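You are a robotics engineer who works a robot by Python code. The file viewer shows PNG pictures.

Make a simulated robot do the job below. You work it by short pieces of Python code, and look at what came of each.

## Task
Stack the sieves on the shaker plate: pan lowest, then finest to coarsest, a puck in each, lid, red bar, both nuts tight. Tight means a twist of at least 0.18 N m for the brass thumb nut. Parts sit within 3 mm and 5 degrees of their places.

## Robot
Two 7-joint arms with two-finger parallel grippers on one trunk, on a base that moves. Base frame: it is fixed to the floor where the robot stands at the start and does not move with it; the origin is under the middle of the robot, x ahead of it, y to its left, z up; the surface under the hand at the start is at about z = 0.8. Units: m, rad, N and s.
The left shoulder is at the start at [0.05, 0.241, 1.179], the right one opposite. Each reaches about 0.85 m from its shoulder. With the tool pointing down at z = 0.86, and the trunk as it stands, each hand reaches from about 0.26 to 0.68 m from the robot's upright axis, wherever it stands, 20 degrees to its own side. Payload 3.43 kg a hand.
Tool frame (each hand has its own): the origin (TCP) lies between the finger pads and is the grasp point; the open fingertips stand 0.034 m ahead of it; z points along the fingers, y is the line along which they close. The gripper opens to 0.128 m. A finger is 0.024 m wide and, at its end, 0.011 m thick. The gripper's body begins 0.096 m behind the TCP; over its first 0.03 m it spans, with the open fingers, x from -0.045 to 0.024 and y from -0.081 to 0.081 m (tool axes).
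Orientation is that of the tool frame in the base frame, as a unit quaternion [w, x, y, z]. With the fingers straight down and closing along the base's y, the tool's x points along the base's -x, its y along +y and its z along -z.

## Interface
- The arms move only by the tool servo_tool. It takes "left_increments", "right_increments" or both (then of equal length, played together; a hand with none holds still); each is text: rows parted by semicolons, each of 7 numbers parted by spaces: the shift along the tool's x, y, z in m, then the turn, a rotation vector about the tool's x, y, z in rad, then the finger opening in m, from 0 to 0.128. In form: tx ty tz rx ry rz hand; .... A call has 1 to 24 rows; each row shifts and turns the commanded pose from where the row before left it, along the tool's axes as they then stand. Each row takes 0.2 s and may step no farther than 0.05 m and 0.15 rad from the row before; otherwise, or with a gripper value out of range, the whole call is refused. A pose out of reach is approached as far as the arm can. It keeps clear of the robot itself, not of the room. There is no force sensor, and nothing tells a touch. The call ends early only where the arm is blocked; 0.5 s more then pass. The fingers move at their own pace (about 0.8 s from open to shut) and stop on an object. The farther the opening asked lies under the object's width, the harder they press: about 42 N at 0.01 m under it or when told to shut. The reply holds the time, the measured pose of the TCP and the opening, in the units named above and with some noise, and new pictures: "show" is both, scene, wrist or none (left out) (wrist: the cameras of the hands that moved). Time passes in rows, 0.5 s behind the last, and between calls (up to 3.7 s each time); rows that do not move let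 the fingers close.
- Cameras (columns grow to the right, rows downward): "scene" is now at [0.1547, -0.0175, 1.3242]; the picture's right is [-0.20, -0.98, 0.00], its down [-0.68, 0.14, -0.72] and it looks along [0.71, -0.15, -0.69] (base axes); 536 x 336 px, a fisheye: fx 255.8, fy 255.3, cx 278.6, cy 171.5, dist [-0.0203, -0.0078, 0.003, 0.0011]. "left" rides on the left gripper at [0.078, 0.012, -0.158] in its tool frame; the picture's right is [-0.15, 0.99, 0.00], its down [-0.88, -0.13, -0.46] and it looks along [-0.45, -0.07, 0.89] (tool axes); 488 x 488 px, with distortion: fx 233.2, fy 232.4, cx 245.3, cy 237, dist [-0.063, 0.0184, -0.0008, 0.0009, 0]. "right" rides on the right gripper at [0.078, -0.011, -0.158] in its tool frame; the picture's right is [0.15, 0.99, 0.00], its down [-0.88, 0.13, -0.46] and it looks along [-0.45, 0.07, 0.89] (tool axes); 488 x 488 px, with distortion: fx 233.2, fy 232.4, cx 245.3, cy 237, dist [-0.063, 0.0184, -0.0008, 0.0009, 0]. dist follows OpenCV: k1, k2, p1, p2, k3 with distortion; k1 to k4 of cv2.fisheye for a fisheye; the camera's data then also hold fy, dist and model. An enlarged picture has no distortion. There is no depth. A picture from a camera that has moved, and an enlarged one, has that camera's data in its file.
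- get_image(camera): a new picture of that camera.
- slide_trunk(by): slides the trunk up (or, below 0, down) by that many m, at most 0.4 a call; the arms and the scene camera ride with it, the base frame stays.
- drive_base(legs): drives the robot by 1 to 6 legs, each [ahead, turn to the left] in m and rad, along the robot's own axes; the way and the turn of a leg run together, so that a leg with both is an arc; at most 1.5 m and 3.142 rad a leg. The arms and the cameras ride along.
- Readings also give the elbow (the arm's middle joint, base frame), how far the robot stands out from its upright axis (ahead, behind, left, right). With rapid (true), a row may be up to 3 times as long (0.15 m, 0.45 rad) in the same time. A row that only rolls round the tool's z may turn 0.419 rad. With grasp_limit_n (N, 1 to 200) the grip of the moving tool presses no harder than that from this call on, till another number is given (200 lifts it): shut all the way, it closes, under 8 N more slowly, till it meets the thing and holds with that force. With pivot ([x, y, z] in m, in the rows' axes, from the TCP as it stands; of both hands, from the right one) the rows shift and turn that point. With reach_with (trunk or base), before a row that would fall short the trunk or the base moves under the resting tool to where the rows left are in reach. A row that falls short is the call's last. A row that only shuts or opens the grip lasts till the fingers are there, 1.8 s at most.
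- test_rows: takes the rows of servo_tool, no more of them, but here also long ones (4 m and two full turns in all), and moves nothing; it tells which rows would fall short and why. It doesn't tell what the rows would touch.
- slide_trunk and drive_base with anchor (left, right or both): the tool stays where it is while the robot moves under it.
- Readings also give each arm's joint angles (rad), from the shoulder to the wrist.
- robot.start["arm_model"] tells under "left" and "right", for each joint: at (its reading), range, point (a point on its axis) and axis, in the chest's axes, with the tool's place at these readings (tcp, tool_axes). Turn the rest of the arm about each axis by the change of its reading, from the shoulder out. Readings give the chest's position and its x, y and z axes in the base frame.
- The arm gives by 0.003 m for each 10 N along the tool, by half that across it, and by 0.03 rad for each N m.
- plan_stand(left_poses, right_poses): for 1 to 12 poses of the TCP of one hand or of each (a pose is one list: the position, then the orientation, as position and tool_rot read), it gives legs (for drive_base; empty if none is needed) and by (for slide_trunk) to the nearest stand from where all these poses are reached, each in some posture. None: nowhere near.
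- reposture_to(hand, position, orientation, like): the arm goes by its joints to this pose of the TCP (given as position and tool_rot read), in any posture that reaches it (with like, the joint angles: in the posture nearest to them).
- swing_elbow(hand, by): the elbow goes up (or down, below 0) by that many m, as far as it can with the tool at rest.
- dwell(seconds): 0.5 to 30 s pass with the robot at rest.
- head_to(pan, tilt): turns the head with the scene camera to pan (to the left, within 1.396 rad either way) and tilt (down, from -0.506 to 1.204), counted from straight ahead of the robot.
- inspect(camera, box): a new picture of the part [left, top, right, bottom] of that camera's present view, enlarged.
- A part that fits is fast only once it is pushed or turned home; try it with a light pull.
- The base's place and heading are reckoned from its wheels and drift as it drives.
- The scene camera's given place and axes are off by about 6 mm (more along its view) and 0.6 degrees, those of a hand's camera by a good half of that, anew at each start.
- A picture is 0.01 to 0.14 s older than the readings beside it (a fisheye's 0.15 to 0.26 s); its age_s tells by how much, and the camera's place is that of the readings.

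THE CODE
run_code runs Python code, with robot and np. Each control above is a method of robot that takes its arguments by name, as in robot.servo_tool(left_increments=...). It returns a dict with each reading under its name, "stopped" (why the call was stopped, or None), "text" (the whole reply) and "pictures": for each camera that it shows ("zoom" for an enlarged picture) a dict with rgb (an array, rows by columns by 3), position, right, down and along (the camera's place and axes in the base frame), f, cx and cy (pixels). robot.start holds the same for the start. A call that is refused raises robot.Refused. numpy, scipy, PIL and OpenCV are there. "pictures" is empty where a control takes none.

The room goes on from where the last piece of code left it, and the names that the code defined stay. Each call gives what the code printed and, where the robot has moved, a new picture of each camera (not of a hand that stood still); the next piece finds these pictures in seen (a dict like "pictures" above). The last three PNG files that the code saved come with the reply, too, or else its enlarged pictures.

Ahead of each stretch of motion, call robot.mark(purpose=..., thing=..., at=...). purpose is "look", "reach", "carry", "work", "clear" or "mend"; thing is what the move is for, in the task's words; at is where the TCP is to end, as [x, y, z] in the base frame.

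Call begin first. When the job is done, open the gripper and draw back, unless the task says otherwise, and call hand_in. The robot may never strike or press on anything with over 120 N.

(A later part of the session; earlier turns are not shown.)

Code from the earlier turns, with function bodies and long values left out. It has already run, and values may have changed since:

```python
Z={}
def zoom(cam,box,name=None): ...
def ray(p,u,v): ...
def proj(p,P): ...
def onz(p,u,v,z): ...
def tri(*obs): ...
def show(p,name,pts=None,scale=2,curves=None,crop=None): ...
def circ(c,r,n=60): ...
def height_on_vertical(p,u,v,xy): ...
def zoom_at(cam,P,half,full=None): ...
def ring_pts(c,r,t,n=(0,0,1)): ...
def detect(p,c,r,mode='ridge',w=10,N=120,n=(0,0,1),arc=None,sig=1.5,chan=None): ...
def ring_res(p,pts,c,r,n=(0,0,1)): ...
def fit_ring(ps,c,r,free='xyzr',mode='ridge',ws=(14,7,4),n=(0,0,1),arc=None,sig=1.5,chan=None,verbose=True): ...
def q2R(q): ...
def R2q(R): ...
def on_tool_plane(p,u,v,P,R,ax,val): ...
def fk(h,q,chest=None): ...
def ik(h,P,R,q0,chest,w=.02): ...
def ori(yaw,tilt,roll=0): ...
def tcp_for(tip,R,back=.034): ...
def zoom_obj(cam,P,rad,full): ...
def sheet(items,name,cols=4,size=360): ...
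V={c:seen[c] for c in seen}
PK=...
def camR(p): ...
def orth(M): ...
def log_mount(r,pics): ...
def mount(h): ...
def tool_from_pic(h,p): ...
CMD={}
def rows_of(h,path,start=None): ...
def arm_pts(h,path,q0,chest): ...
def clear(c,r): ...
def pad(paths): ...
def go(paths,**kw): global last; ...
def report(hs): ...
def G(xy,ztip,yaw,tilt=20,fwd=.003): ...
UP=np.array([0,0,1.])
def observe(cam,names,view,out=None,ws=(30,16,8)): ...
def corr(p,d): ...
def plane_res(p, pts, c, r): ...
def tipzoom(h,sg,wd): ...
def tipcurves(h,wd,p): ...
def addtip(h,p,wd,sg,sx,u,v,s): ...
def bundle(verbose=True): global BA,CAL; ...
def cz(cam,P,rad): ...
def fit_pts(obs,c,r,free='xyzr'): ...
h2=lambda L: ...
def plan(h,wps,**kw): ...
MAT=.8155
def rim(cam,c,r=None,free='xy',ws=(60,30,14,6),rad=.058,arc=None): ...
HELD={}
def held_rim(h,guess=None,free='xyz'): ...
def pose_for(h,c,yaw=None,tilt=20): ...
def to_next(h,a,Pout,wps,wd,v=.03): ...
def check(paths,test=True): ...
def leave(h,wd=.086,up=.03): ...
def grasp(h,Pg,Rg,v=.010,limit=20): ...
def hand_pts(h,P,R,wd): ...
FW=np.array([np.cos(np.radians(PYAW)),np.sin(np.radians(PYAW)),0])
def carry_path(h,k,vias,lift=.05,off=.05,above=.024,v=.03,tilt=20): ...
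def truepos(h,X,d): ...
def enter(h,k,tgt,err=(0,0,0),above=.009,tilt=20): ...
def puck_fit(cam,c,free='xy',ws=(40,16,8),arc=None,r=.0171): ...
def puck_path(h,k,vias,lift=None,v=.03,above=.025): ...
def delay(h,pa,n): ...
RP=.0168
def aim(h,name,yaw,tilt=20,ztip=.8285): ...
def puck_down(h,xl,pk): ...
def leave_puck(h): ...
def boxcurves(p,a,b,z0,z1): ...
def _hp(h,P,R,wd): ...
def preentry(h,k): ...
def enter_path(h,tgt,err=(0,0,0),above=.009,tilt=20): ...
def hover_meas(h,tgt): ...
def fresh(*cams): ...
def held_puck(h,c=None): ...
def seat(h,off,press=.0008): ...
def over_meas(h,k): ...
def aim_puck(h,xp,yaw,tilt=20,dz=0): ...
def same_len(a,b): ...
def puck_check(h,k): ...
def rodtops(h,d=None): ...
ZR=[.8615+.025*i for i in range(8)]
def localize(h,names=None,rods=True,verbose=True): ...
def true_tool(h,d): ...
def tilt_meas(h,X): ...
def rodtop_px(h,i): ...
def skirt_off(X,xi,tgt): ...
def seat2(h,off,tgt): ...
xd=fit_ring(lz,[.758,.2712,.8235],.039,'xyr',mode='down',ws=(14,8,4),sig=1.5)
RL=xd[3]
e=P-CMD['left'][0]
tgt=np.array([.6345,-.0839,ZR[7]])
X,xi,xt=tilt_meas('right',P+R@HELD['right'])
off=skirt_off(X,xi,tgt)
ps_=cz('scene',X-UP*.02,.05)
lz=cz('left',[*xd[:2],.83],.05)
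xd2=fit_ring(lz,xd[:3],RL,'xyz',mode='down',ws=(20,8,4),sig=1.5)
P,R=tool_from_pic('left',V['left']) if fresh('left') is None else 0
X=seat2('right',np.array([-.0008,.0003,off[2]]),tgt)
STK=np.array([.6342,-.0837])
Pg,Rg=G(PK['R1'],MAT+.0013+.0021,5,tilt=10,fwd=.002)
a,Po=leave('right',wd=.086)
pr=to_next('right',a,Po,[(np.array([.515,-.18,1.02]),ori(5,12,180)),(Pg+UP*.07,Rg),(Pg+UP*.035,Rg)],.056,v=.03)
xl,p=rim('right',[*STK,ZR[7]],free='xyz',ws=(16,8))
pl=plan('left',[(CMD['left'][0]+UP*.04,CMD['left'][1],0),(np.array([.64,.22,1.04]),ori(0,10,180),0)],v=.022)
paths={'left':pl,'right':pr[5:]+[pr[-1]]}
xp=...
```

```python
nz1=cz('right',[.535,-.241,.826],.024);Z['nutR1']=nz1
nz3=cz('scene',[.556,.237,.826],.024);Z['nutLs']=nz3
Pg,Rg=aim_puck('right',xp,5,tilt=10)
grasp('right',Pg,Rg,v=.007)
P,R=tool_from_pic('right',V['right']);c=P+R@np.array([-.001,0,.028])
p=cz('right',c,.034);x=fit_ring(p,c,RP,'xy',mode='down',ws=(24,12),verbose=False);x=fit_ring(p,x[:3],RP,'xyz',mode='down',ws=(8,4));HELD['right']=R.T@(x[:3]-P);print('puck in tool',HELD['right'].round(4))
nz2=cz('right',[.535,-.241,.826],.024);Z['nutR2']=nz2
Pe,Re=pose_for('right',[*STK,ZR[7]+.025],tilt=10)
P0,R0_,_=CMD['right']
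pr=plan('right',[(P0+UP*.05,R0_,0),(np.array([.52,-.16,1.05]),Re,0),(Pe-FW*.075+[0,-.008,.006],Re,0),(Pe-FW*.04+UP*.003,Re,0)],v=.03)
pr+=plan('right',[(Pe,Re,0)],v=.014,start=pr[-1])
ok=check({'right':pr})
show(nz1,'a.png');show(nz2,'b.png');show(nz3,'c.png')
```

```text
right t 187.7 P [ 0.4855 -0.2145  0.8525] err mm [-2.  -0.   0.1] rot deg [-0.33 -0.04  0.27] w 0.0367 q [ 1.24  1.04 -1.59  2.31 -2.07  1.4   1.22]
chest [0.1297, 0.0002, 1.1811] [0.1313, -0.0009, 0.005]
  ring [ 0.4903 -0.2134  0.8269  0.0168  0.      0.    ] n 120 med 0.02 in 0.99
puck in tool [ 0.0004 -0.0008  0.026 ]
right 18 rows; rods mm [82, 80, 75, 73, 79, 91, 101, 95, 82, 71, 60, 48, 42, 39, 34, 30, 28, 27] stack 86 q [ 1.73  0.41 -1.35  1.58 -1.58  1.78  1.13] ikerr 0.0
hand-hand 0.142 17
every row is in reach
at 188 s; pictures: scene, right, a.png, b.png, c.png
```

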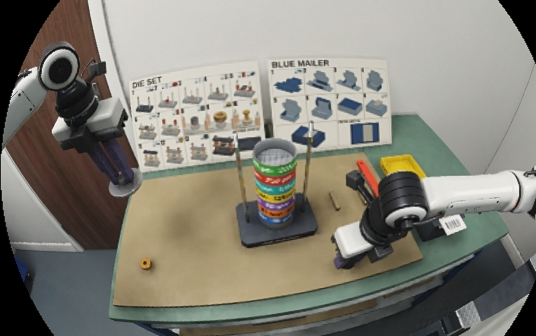

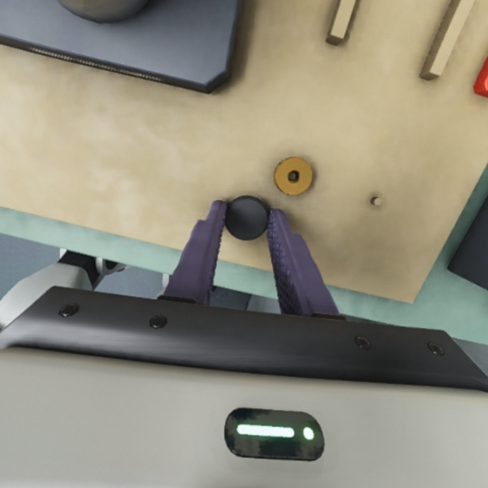

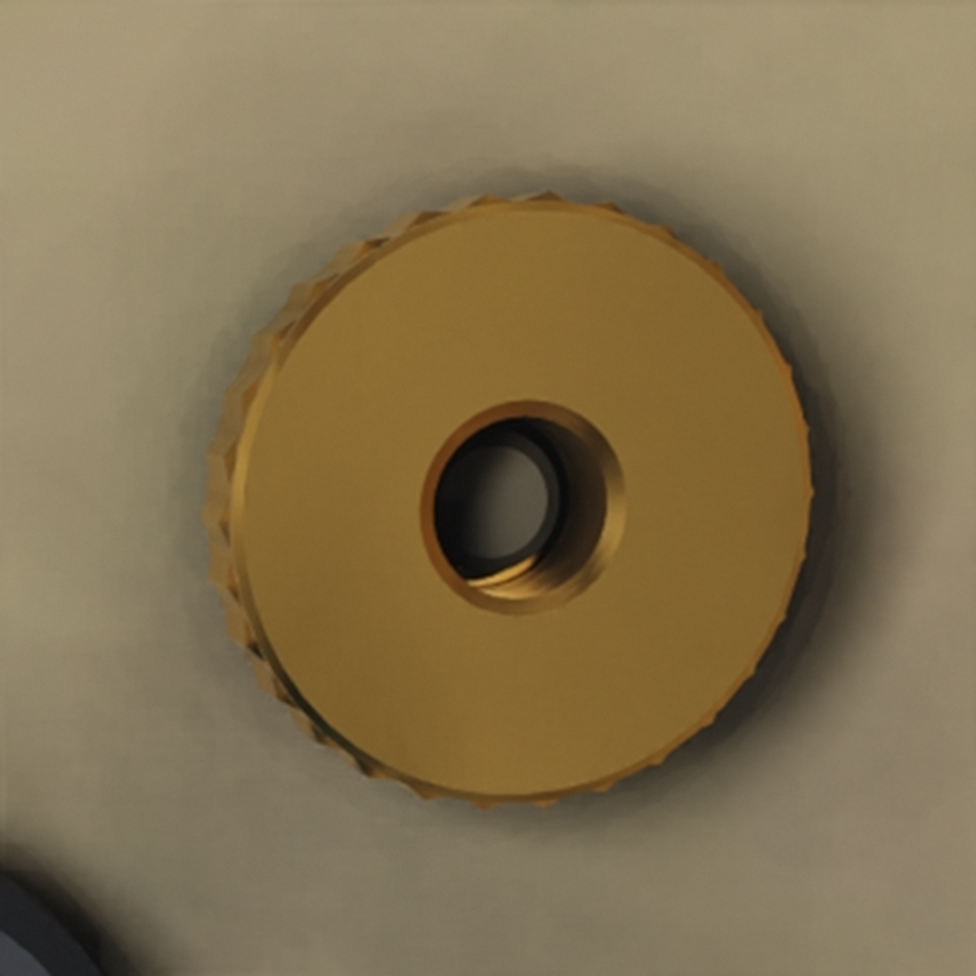

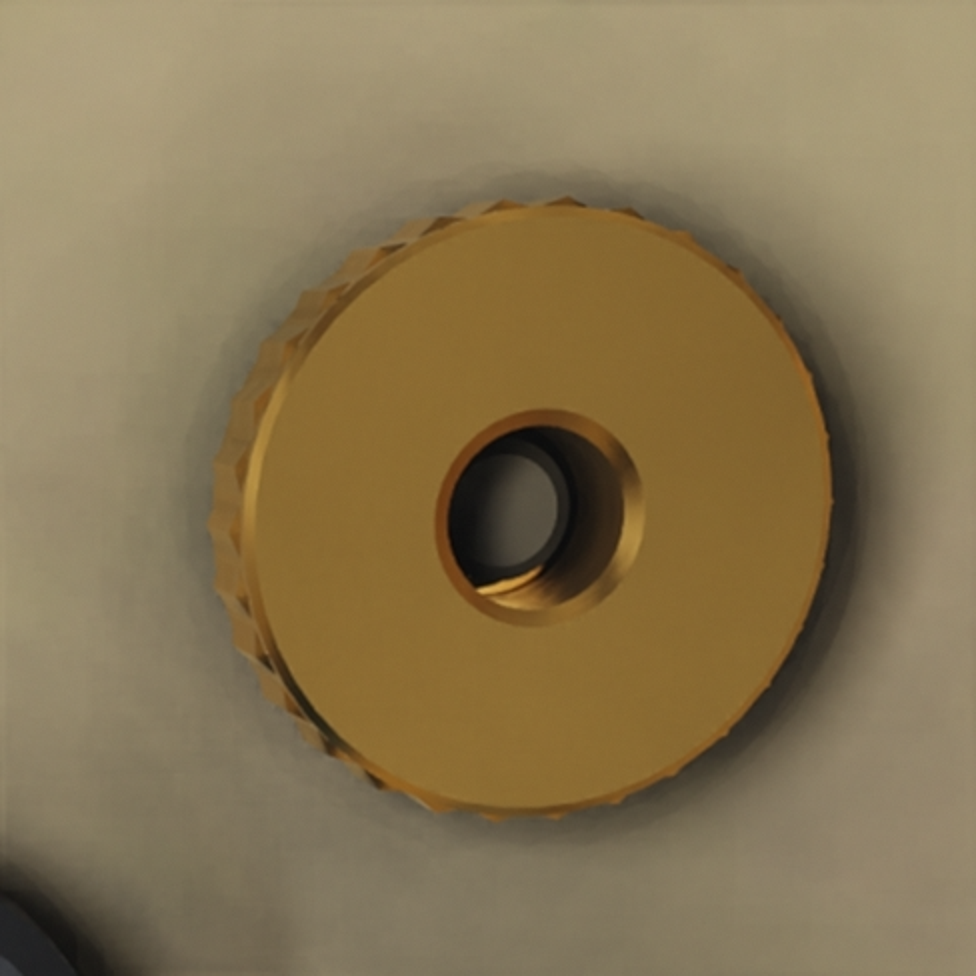

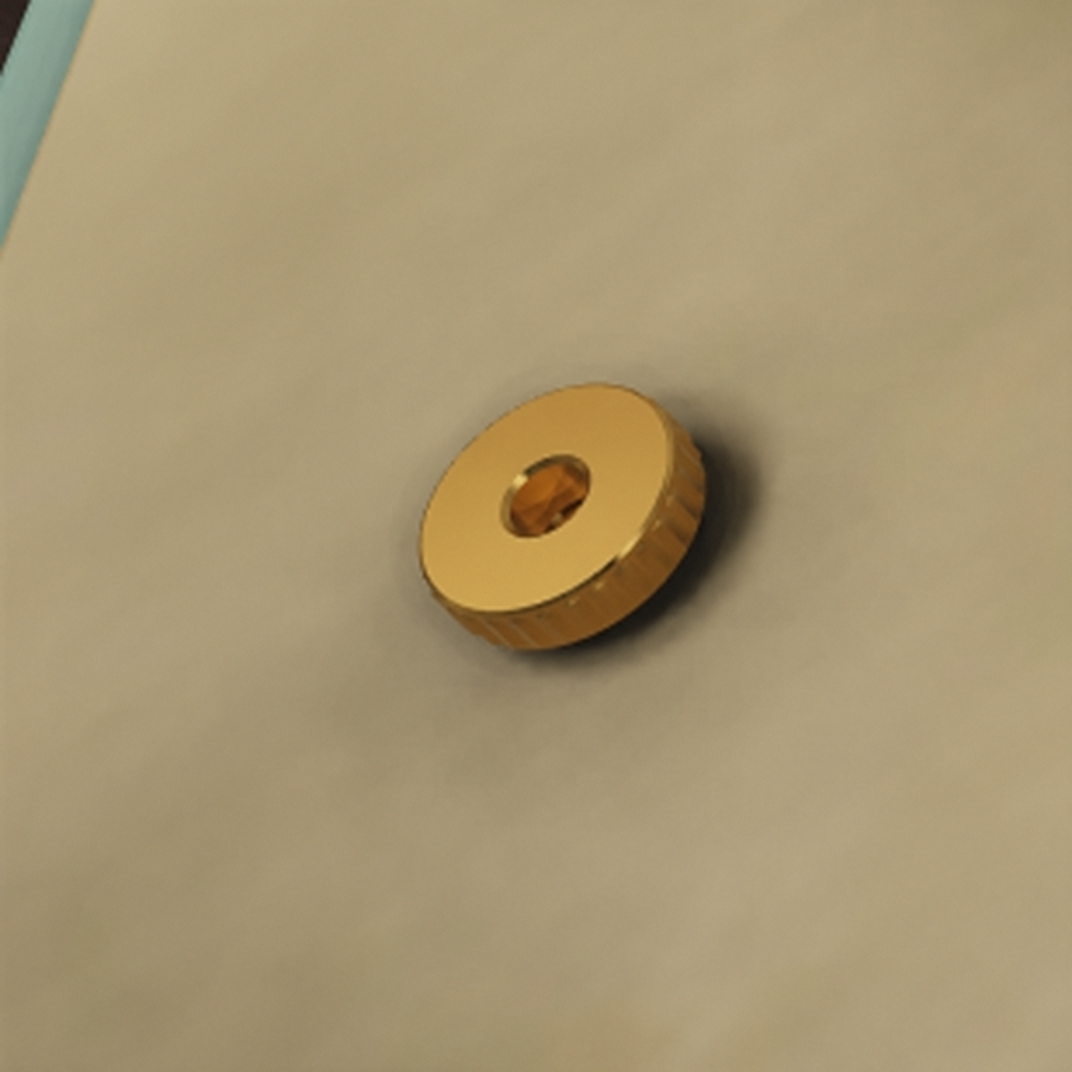

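```python
robot.mark(purpose='carry',thing='puck',at=list(map(float,Pe-UP*.036)))
go({'right':pr+[pr[-1]]})
xl,pk=over_meas('right',7)
assert np.linalg.norm((pk-xl[:3])[:2])<.004
xl2=xl.copy();xl2[2]+=.001
pr=puck_down('right',xl2,pk);pr+=[pr[-1],(pr[-1][0],pr[-1][1],.0415)]
go({'right':pr})
puck_check('right',7)
```

```text
right t 191.8 P [ 0.6281 -0.0837  1.0862] err mm [-1.3  0.9 -0.3] rot deg [-0.06 -0.08  0.34] w 0.0367 q [ 1.8   0.42 -1.43  1.57 -1.52  1.73  1.13]
chest [0.1279, -0.0003, 1.1776] [0.1313, -0.0009, 0.005]
  ring [ 0.6328 -0.082   1.0358  0.0386  0.      0.    ] n 90 med 0.23 in 0.99
puck [ 0.6329 -0.0828  1.0607] off mm [ 0.2 -0.8 24.8]
right t 193.8 P [ 0.6284 -0.0827  1.0515] err mm [-0.8  1.  -0.4] rot deg [-0.06 -0.    0.28] w 0.0415 q [ 1.74  0.44 -1.46  1.62 -1.57  1.68  1.15]
chest [0.1279, -0.0003, 1.1777] [0.1313, -0.0009, 0.005]
  ring [ 0.6325 -0.082   1.0351  0.0386  0.      0.    ] n 89 med 0.05 in 1.0
  ring [ 0.6332 -0.082   1.0244  0.0168  0.      0.    ] n 120 med 0.01 in 1.0
puck vs rim mm [  0.7   0.  -10.7]
at 194 s; pictures: scene, right, a.png
```

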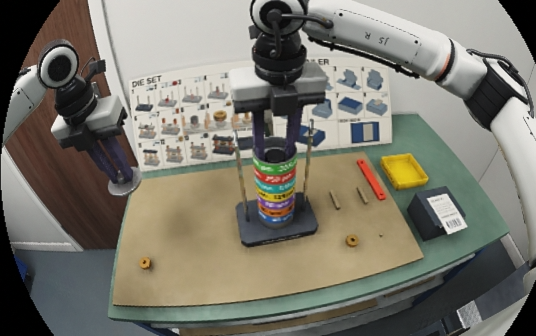

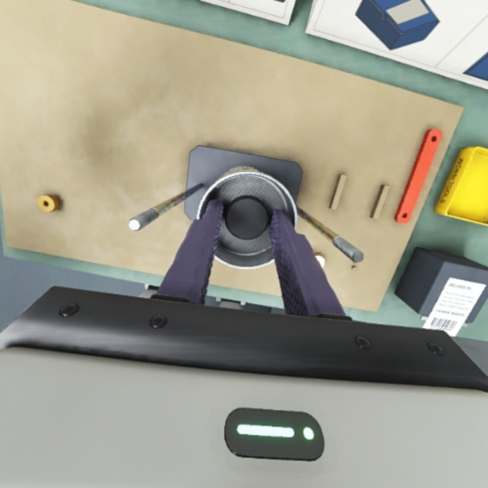

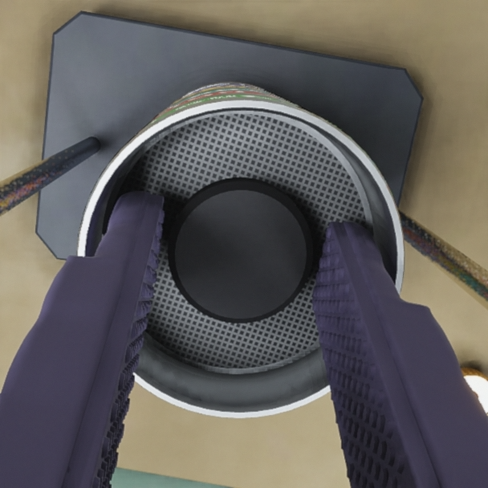

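```python
A_=onz(Z['bar'],122,277,.8255);B_=onz(Z['bar'],458,238,.8255);print(A_,B_,np.linalg.norm(A_-B_),np.linalg.norm(onz(Z['bar'],250,231,.8255)-onz(Z['bar'],257,296,.8255)))
BC=(A_+B_)/2;BY=np.degrees(np.arctan2(B_[1]-A_[1],B_[0]-A_[0]));print(BC,BY)
BT=12
Pg,Rg=G(BC,MAT+.001+.012*np.sin(np.radians(BT)),BY,tilt=BT,fwd=.002)
a,Po=leave_puck('right')
pr=to_next('right',a,Po,[(np.array([.56,-.22,1.07]),Rg),(np.array([.67,-.35,.96]),Rg),(Pg+UP*.04,Rg)],.046,v=.035)
robot.mark(purpose='clear',thing='puck',at=list(map(float,Po)))
go({'right':pr[:4]})
fresh('left')
def held_lid():
    P,R=tool_from_pic('left',V['left']);c=P+R@HELD['left'];p=cz('left',c,.05)
    x=fit_ring(p,c,RL,'xyz',mode='down',ws=(14,8,4),sig=1.5);HELD['left']=R.T@(x[:3]-P);print('lid in tool',HELD['left'].round(4));return x,p
x,p=held_lid()
ZL=ZR[7]+.003
Pe,Re=pose_for('left',[*STK,ZL+.024],tilt=10)
pl=plan('left',[(np.array([.555,.09,1.10]),Re,0),(Pe-FW*.095+[0,.02,.004],Re,0),(Pe-FW*.05,Re,0)],v=.028)
paths={'left':delay('left',pl,5)+[pl[-1]],'right':pr[4:]};ok=check(paths)
```

```text
[ 0.64749134 -0.37677359  0.8255    ] [ 0.77739291 -0.37687408  0.8255    ] 0.12990161786627843 0.02452974621468201
[ 0.71244212 -0.37682383  0.8255    ] -0.044325227183229746
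right t 195.0 P [ 0.6288 -0.0831  1.0852] err mm [-0.4  0.7  1.2] rot deg [-0.08 -0.17  0.25] w 0.0415 q [ 1.79  0.42 -1.42  1.57 -1.53  1.73  1.12]
chest [0.1279, -0.0003, 1.1776] [0.1313, -0.0009, 0.005]
  ring [0.6453 0.2204 1.0048 0.0391 0.     0.    ] n 89 med 0.25 in 0.89
lid in tool [-0.0027  0.0003  0.0379]
left 21 rows; rods mm [157, 157, 157, 157, 157, 148, 135, 125, 119, 119, 107, 93, 78, 68, 68, 72, 75, 70, 59, 54, 54] stack 160 q [ 1.86 -0.07 -1.41  1.29  1.63 -1.75 -1.74] ikerr 0.0
right 16 rows; rods mm [30, 51, 68, 68, 68, 60, 62, 68, 64, 60, 72, 93, 111, 125, 134, 139, 139, 139, 139, 139, 139] stack 113 q [ 1.43  0.93 -1.53  1.35 -1.72  1.29  0.43] ikerr 0.0
hand-hand 0.143 0
every row is in reach
at 195 s; pictures: scene, right, 669_zoom.png
```

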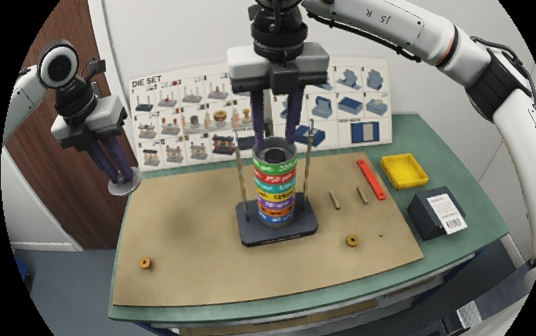

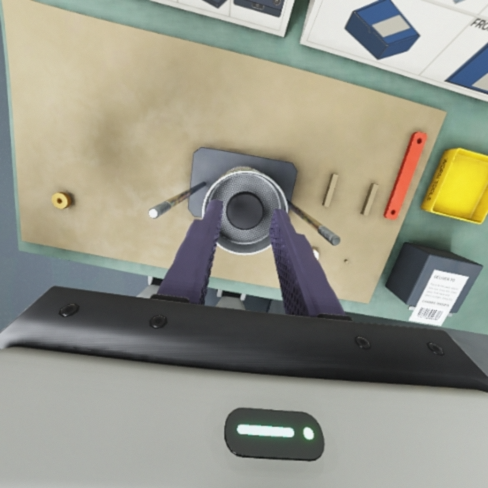

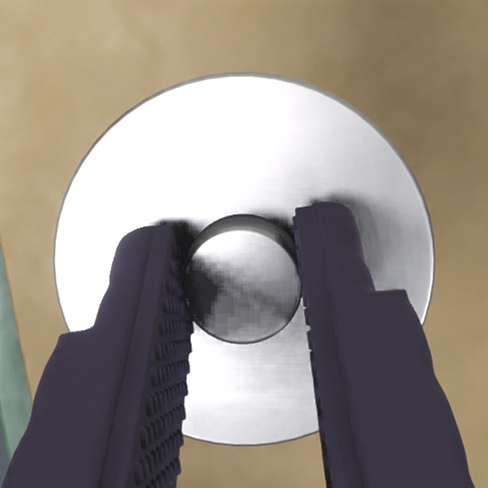

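```python
robot.mark(purpose='carry',thing='lid',at=list(map(float,Pe-UP*.024)))
go(paths)
x,p=held_lid()
xl,p=rim('left',[*STK,ZR[7]],free='xyz',ws=(16,8),arc=[(-85,85)],rad=.07);show(p,'a.png',curves=[circ(xl[:3],BA)],scale=1)
d=localize('left');print('lower',truepos('left',xl,d).round(4),'lid',truepos('left',x,d).round(4))
fresh('scene');ps_=cz('scene',truepos('left',x,d),.05);show(ps_,'b.png',curves=[circ(truepos('left',x,d),RL)])
bz=cz('right',[*BC[:2],.824],.088);show(bz,'c.png')
```

```text
left t 200.0 P [ 0.5813 -0.0855  1.1006] err mm [ 1.  -0.4 -0.2] rot deg [-0.2   0.05  0.18] w 0.023 q [ 1.89 -0.07 -1.46  1.29  1.68 -1.71 -1.74]
right t 200.0 P [ 0.707  -0.3742  0.8927] err mm [-0.4  2.6  0.4] rot deg [-0.12  0.05  0.15] w 0.0455 q [ 1.42  0.94 -1.51  1.36 -1.74  1.3   0.44]
chest [0.1291, 0.0005, 1.1784] [0.1313, -0.0009, 0.005]
  ring [ 0.5855 -0.0859  1.0636  0.0391  0.      0.    ] n 89 med 0.44 in 0.71
lid in tool [-0.0023  0.0004  0.0371]
  ring [ 0.633  -0.0841  1.0355  0.0386  0.      0.    ] n 57 med 0.04 in 1.0
  localized on [] [0, 1] [-0.4 -0.2 -0.8] [ 0.02 -0.02 -0.04] rms 0.26 rod res [ 0.1 -0.1 -0.1  0.1]
lower [ 0.6336 -0.0836  1.0362] lid [ 0.586  -0.0855  1.0643]
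at 200 s; pictures: scene, right, left, a.png, b.png, c.png
```

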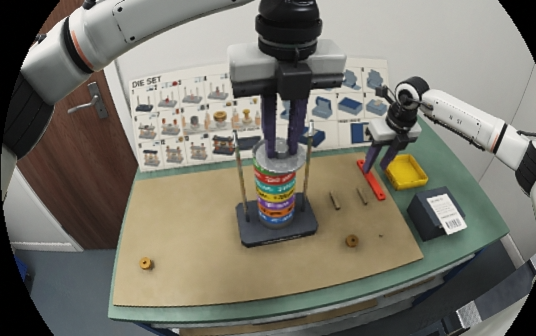

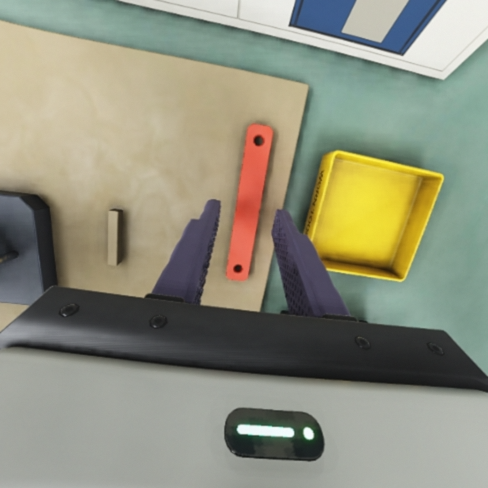

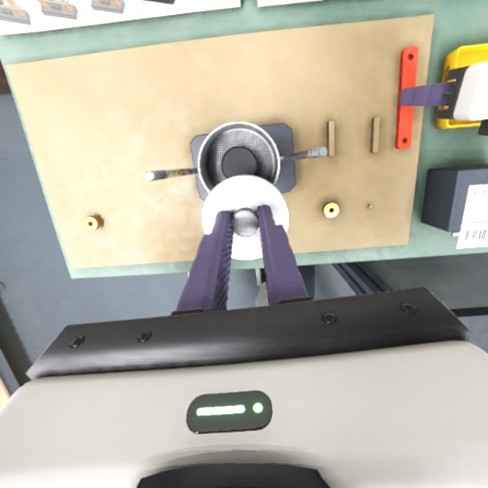

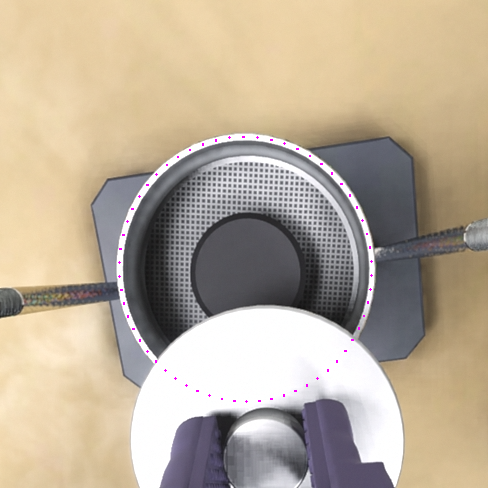

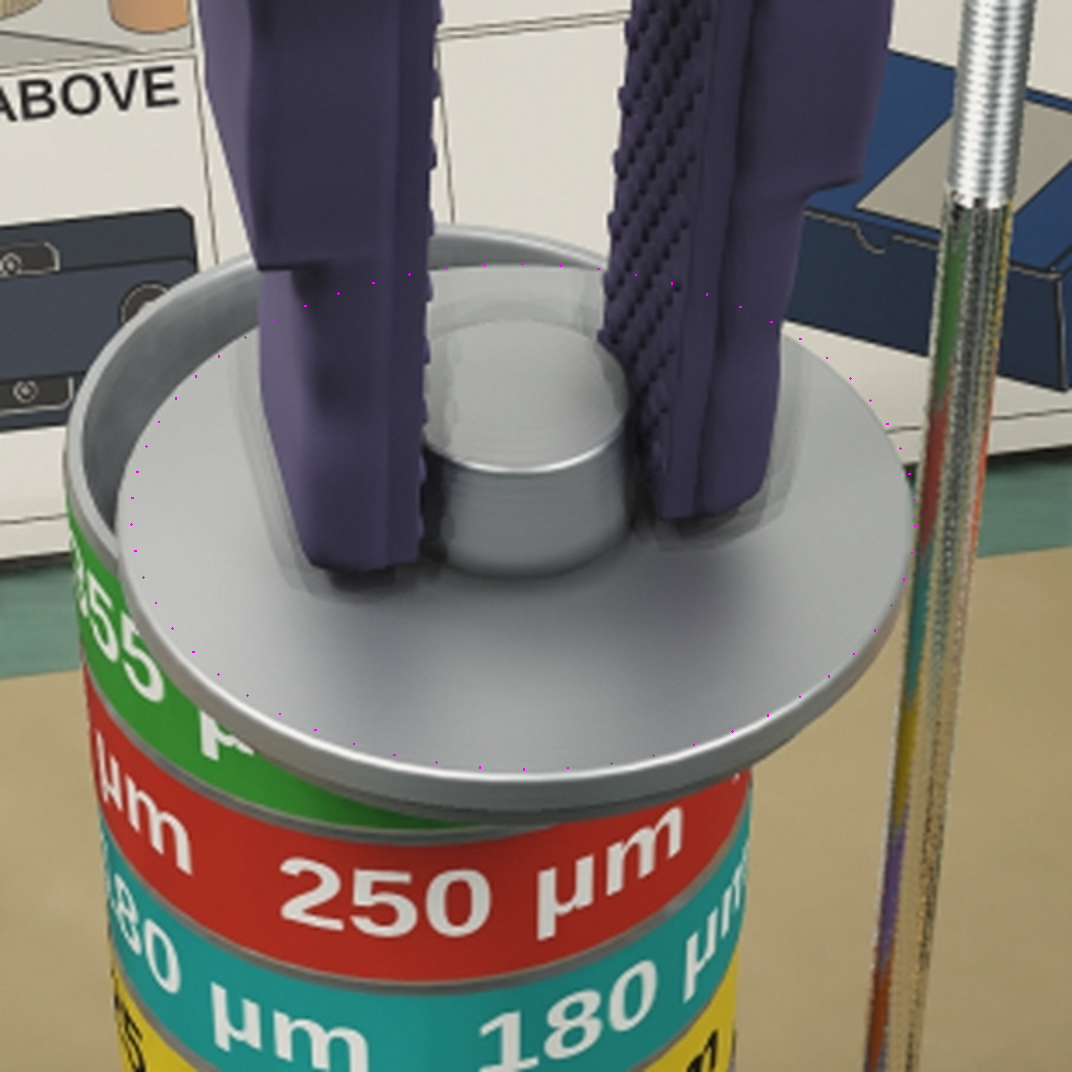

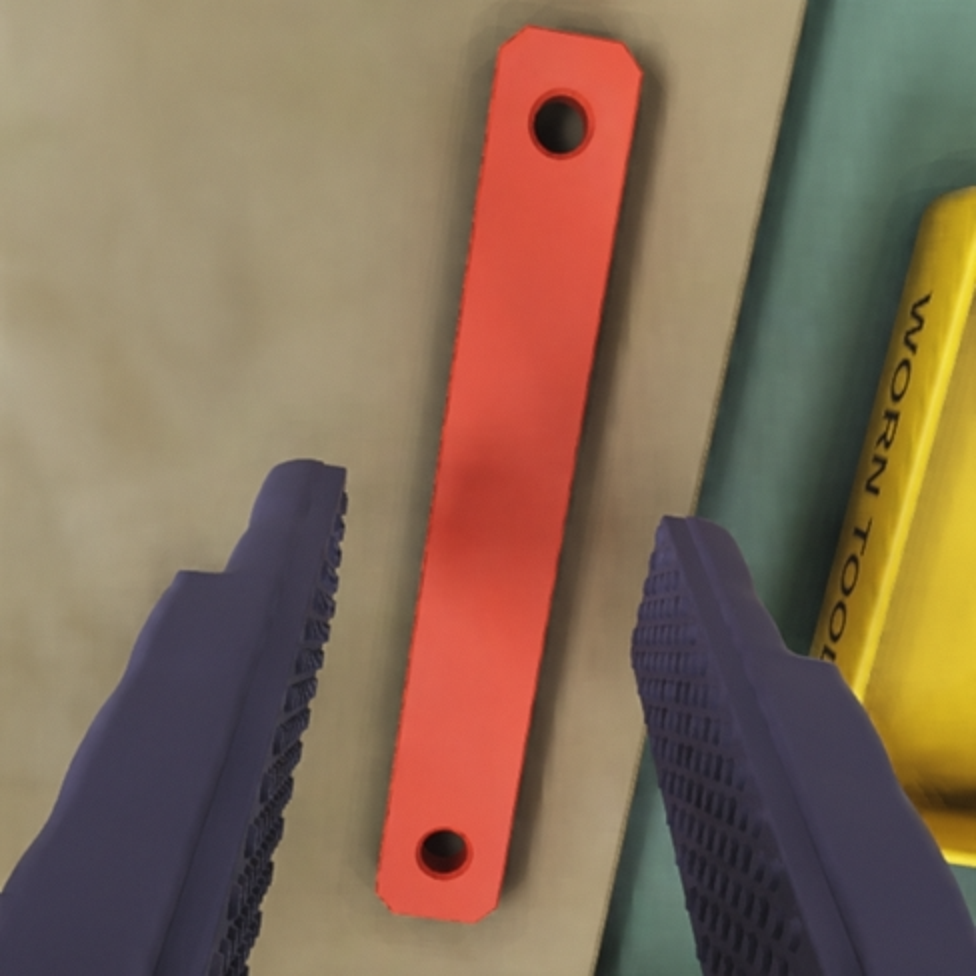

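```python
for z in(.8235,.8245,.8255):
    A_=onz(bz,444/2-.25,854/2-.25,z);B_=onz(bz,561/2-.25,123/2-.25,z);print(z,A_.round(4),B_.round(4),np.linalg.norm(A_-B_).round(4))
A_=onz(bz,444/2-.25,854/2-.25,.8245);B_=onz(bz,561/2-.25,123/2-.25,.8245)
BC=(A_+B_)/2;BY=np.degrees(np.arctan2(B_[1]-A_[1],B_[0]-A_[0]));print(BC,BY)
P,R=tool_from_pic('right',V['right']);e=P-CMD['right'][0]
Pg,Rg=G(BC[:2]-e[:2]*.6,MAT+.001+.012*np.sin(np.radians(BT)),BY,tilt=BT,fwd=.002)
ZL=1.0402;tgt=np.array([.6339,-.0836,ZL])
pl,pr=same_len(enter_path('left',tgt,(.0012,0,.0008),above=.010,tilt=10),plan('right',[(Pg,Rg,.046)],v=.007))
go({'left':pl,'right':pr})
robot.mark(purpose='reach',thing='red bar',at=list(map(float,Pg)))
go({'right':[(Pg,Rg,0.)]},grasp_limit_n=30)
fresh('left','scene')
x,p=held_lid();d=localize('left');X=truepos('left',x,d);print('lid',X.round(4),((X-tgt)*1e3).round(1))
ps_=cz('scene',X-UP*.005,.05);show(ps_,'a.png',curves=[circ(X,.0398)])
e2=fit_ring(ps_,[*STK,ZR[7]-.002],.04,'xy',mode='up',chan=(-.5,1,-.5),ws=(10,5),arc=[(115,235)],sig=1.2)
e1=fit_ring(ps_,X,.0394,'xy',mode='ridge',ws=(10,5),arc=[(125,225)],sig=1.5)
```

```text
0.8235 [ 0.6496 -0.3757  0.8235] [ 0.7812 -0.3759  0.8235] 0.1316
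0.8245 [ 0.65   -0.3756  0.8245] [ 0.781  -0.3758  0.8245] 0.131
0.8255 [ 0.6504 -0.3756  0.8255] [ 0.7809 -0.3757  0.8255] 0.1305
[ 0.71552955 -0.37572275  0.8245    ] -0.07295407256229768
left t 201.9 P [ 0.6278 -0.0842  1.0877] err mm [-0.7 -0.9  1.3] rot deg [-0.23 -0.33  0.22] w 0.023 q [ 1.85 -0.11 -1.48  1.1   1.62 -1.68 -1.89]
right t 201.9 P [ 0.7096 -0.3766  0.8526] err mm [-1.1  0.6  0.4] rot deg [-0.25  0.11  0.21] w 0.0455 q [ 1.34  0.91 -1.52  1.3  -1.76  1.22  0.42]
chest [0.1291, 0.0005, 1.1784] [0.1313, -0.0009, 0.005]
right t 204.3 P [ 0.7097 -0.3768  0.8524] err mm [-1.   0.4  0.2] rot deg [-0.25  0.11  0.19] w 0.0236 q [ 1.34  0.91 -1.52  1.3  -1.76  1.22  0.42]
chest [0.1287, 0.0004, 1.179] [0.1313, -0.0009, 0.005]
  ring [ 0.6322 -0.0846  1.0505  0.0391  0.      0.    ] n 82 med 0.45 in 0.71
lid in tool [-0.0023  0.0004  0.0372]
  localized on [] [0, 1] [-0.4 -1.1 -0.4] [ 0.06 -0.03  0.04] rms 0.36 rod res [-0.2 -0.1  0.1  0.1]
lid [ 0.6336 -0.0843  1.0505] [-0.3 -0.7 10.3]
  ring [ 0.6333 -0.0834  1.034   0.04    0.      0.    ] n 40 med 0.05 in 1.0
  ring [ 0.6315 -0.084   1.0505  0.0394  0.      0.    ] n 33 med 0.24 in 1.0
at 204 s; pictures: scene, right, left, a.png
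```

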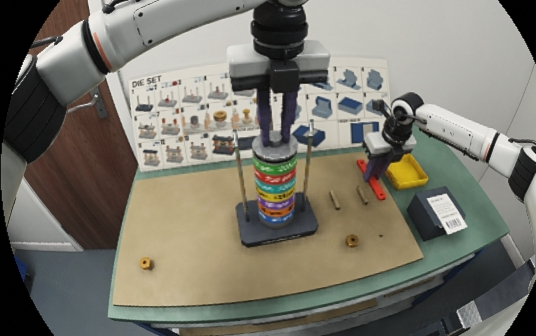

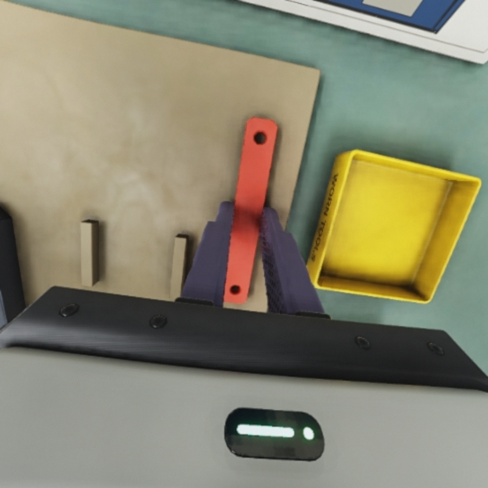

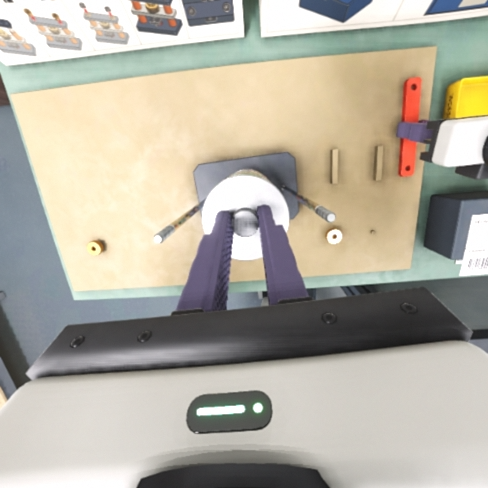

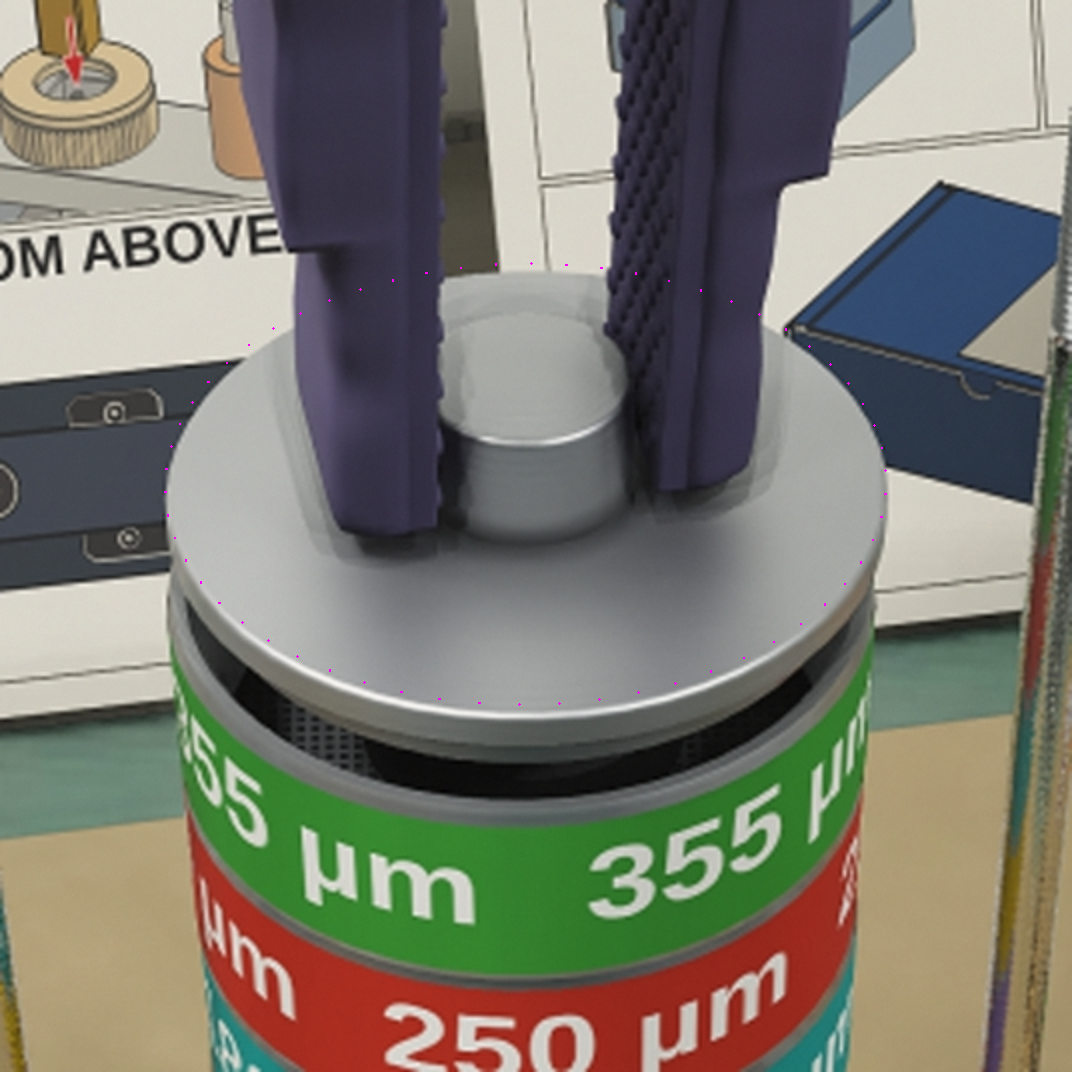

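```python
robot.mark(purpose='carry',thing='lid',at=list(map(float,CMD['left'][0]-UP*.01)))
P0,R0_,_=CMD['left'];d_=np.array([.0006,.0006,0])
go({'left':[(P0+d_-UP*.0068*f,R0_,0) for f in(.3,.65,1,1)]})
def lid_look():
    fresh('scene');x,p=held_lid();d=localize('left');X=truepos('left',x,d);print('lid',X.round(4),((X-tgt)*1e3).round(1))
    ps_=cz('scene',X-UP*.005,.05);show(ps_,'a.png',curves=[circ(X,.0398)]);return X
X=lid_look()
```

```text
left t 205.3 P [ 0.6306 -0.0834  1.0817] err mm [ 1.5 -0.7  2.2] rot deg [-0.24 -0.36  0.28] w 0.023 q [ 1.85 -0.1  -1.51  1.11  1.64 -1.66 -1.89]
chest [0.1287, 0.0004, 1.179] [0.1313, -0.0009, 0.005]
  ring [ 0.6349 -0.0839  1.0445  0.0391  0.      0.    ] n 85 med 0.52 in 0.8
lid in tool [-0.0025  0.0004  0.0374]
  localized on [] [0, 1] [-0.1 -0.1  0.5] [ 0.01 -0.    0.06] rms 0.19 rod res [-0.2  0.1  0.2 -0.1]
lid [ 0.635  -0.0838  1.044 ] [ 1.1 -0.2  3.8]
at 205 s; pictures: scene, left, a.png
```

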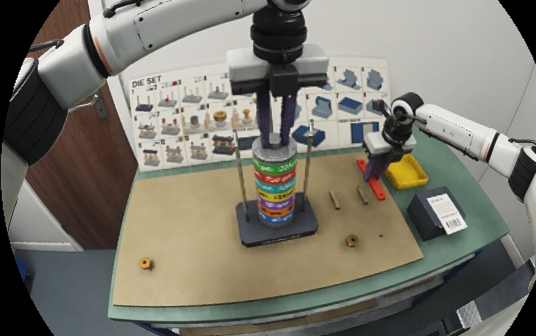

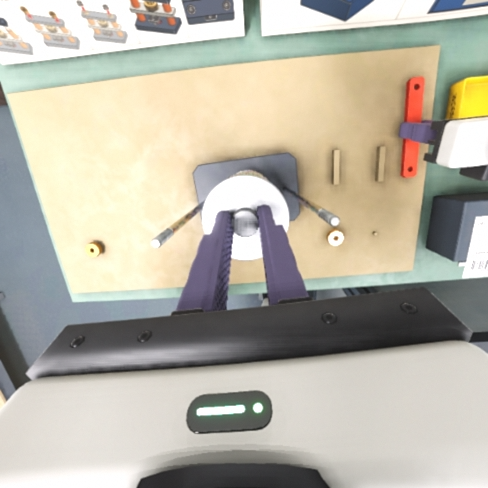

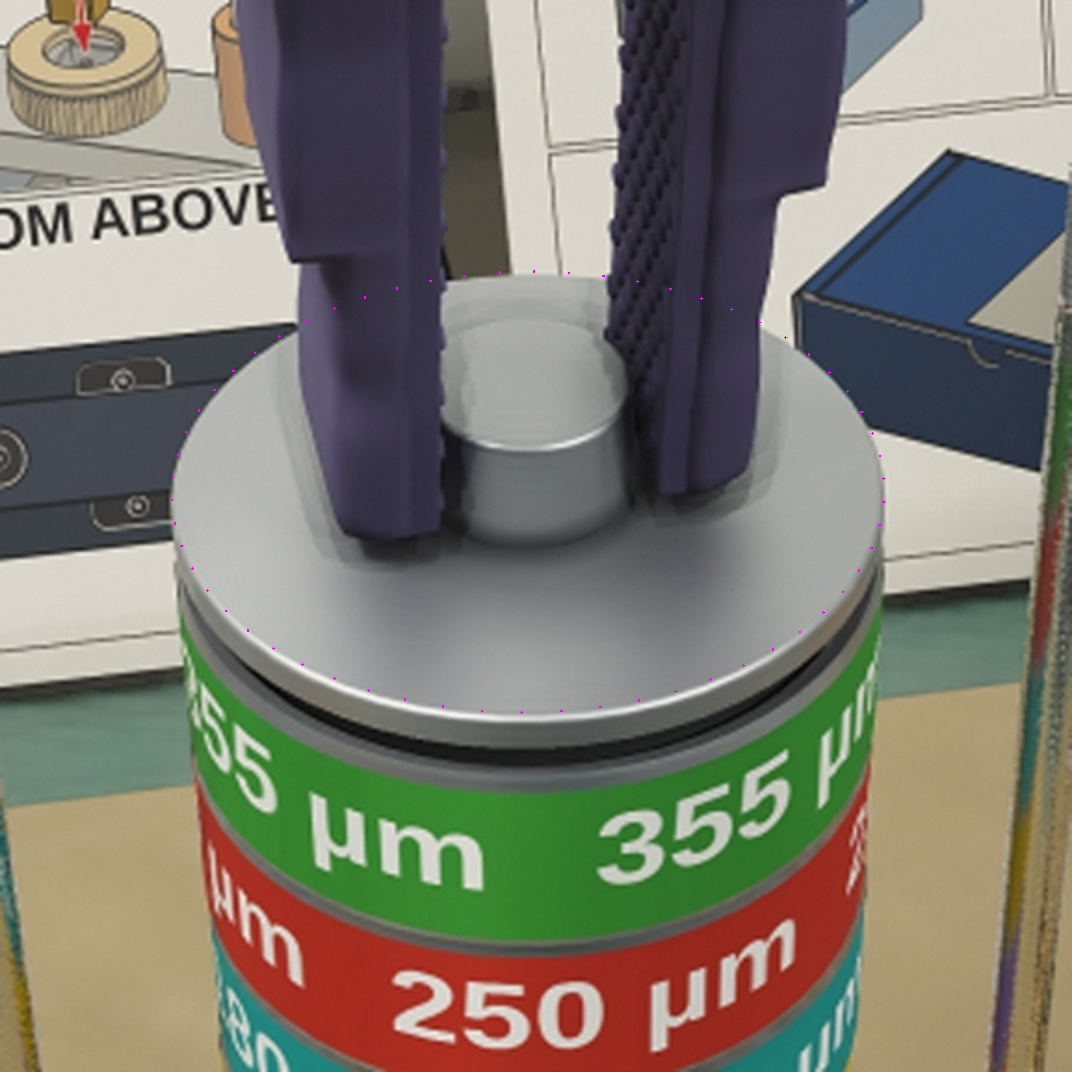

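```python
P0,R0_,_=CMD['left'];d_=np.array([-.0008,0,0])
go({'left':[(P0+d_-UP*z,R0_,0) for z in(0,.002,.004,.0052,.0052)]})
X=lid_look()
```

```text
left t 206.4 P [ 0.6286 -0.083   1.0769] err mm [ 0.3 -0.3  2.5] rot deg [-0.3  -0.52  0.25] w 0.023 q [ 1.84 -0.1  -1.51  1.13  1.63 -1.65 -1.88]
chest [0.1284, 0.0004, 1.1791] [0.1313, -0.0009, 0.005]
  ring [ 0.6328 -0.0834  1.0397  0.0391  0.      0.    ] n 85 med 0.51 in 0.92
lid in tool [-0.0026  0.0004  0.0373]
  localized on [] [0, 1] [-0.4 -0.8 -0.9] [ 0.04 -0.03  0.01] rms 0.34 rod res [-0.1 -0.1 -0.   0.1]
lid [ 0.634  -0.0831  1.0403] [0.1 0.5 0.1]
at 206 s; pictures: scene, left, a.png
```

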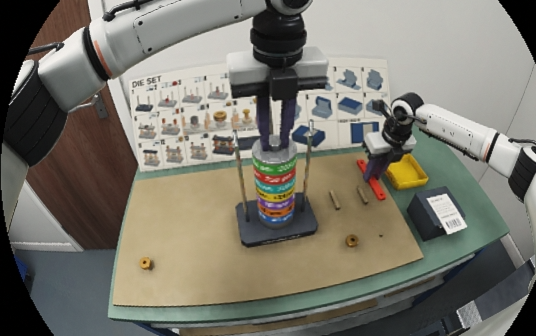

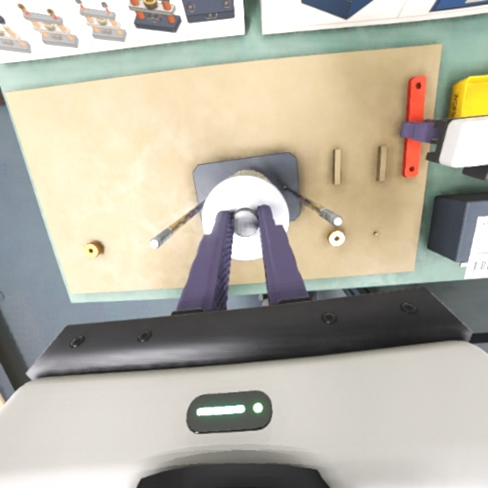

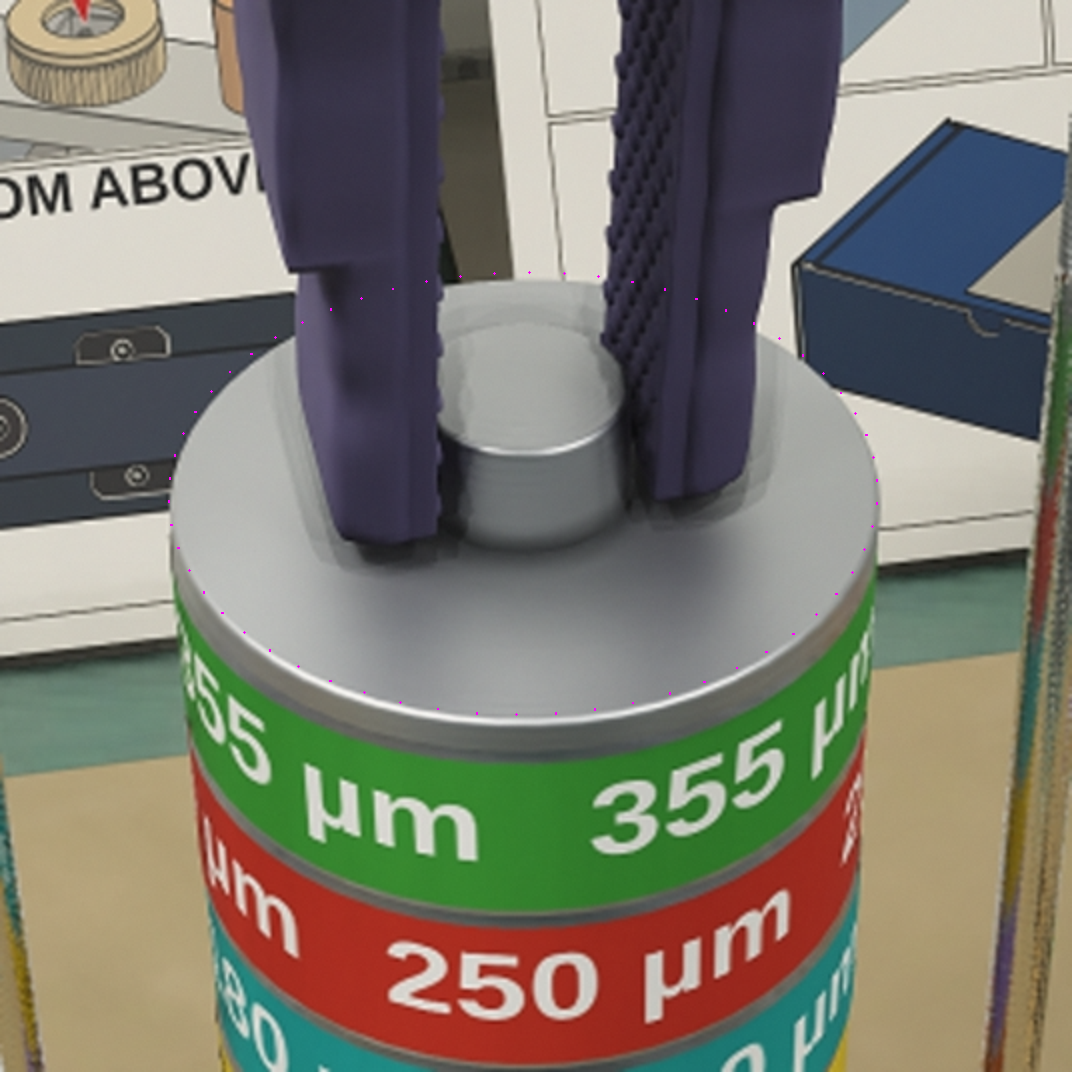

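```python
STACK_TOP=1.054
a,Po=leave('left',wd=.04,up=.028)
robot.mark(purpose='clear',thing='lid',at=list(map(float,Po)))
go({'left':a})
fresh('right','scene')
def hole_fit(h,c,r=.0058,free='xyr',ws=(40,20,8,4),p=None):
    p=p or cz(h,c,.012)
    x=fit_ring(p,c,.0047,'xy',mode='up',chan=(1,0,0),ws=ws[:2],sig=2,verbose=False)
    x=fit_ring(p,x[:3],r,free,mode='up',chan=(1,0,0),ws=ws[2:],sig=1.5)
    return x,p
ZB=.8235
hA,pA=hole_fit('right',[.650,-.3765,ZB]);hB,pB=hole_fit('right',[.781,-.3765,ZB]);print(np.linalg.norm(hA[:3]-hB[:3]))
sheet([(pA,[circ(hA[:3],hA[3],30)],'near'),(pB,[circ(hB[:3],hB[3],30)],'far')],'a.png',cols=2,size=488)
kz=cz('scene',[*STK,1.047],.045);show(kz,'b.png',curves=[circ([.634,-.0834,1.054],.0118,30),circ([.634,-.0834,1.040],.0398)])
nl=cz('scene',[.556,.237,.826],.024)
print(onz(nl,546/2,496/2,.830),onz(nl,546/2,496/2,.832))
```

```text
left t 208.2 P [ 0.6137 -0.0842  1.1031] err mm [ 3.4 -0.9  0.7] rot deg [-0.16  0.01  0.26] w 0.04 q [ 1.88 -0.1  -1.47  1.15  1.66 -1.71 -1.85]
chest [0.1286, 0.0003, 1.179] [0.1313, -0.0009, 0.005]
  ring [ 0.6484 -0.3762  0.8235  0.0056  0.      0.    ] n 100 med 0.05 in 1.0
  ring [ 0.7803 -0.3764  0.8235  0.0056  0.      0.    ] n 117 med 0.23 in 1.0
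0.13186094004543722
[0.55503847 0.23513967 0.83      ] [0.55393876 0.234101   0.832     ]
at 208 s; pictures: scene, left, a.png, b.png
```

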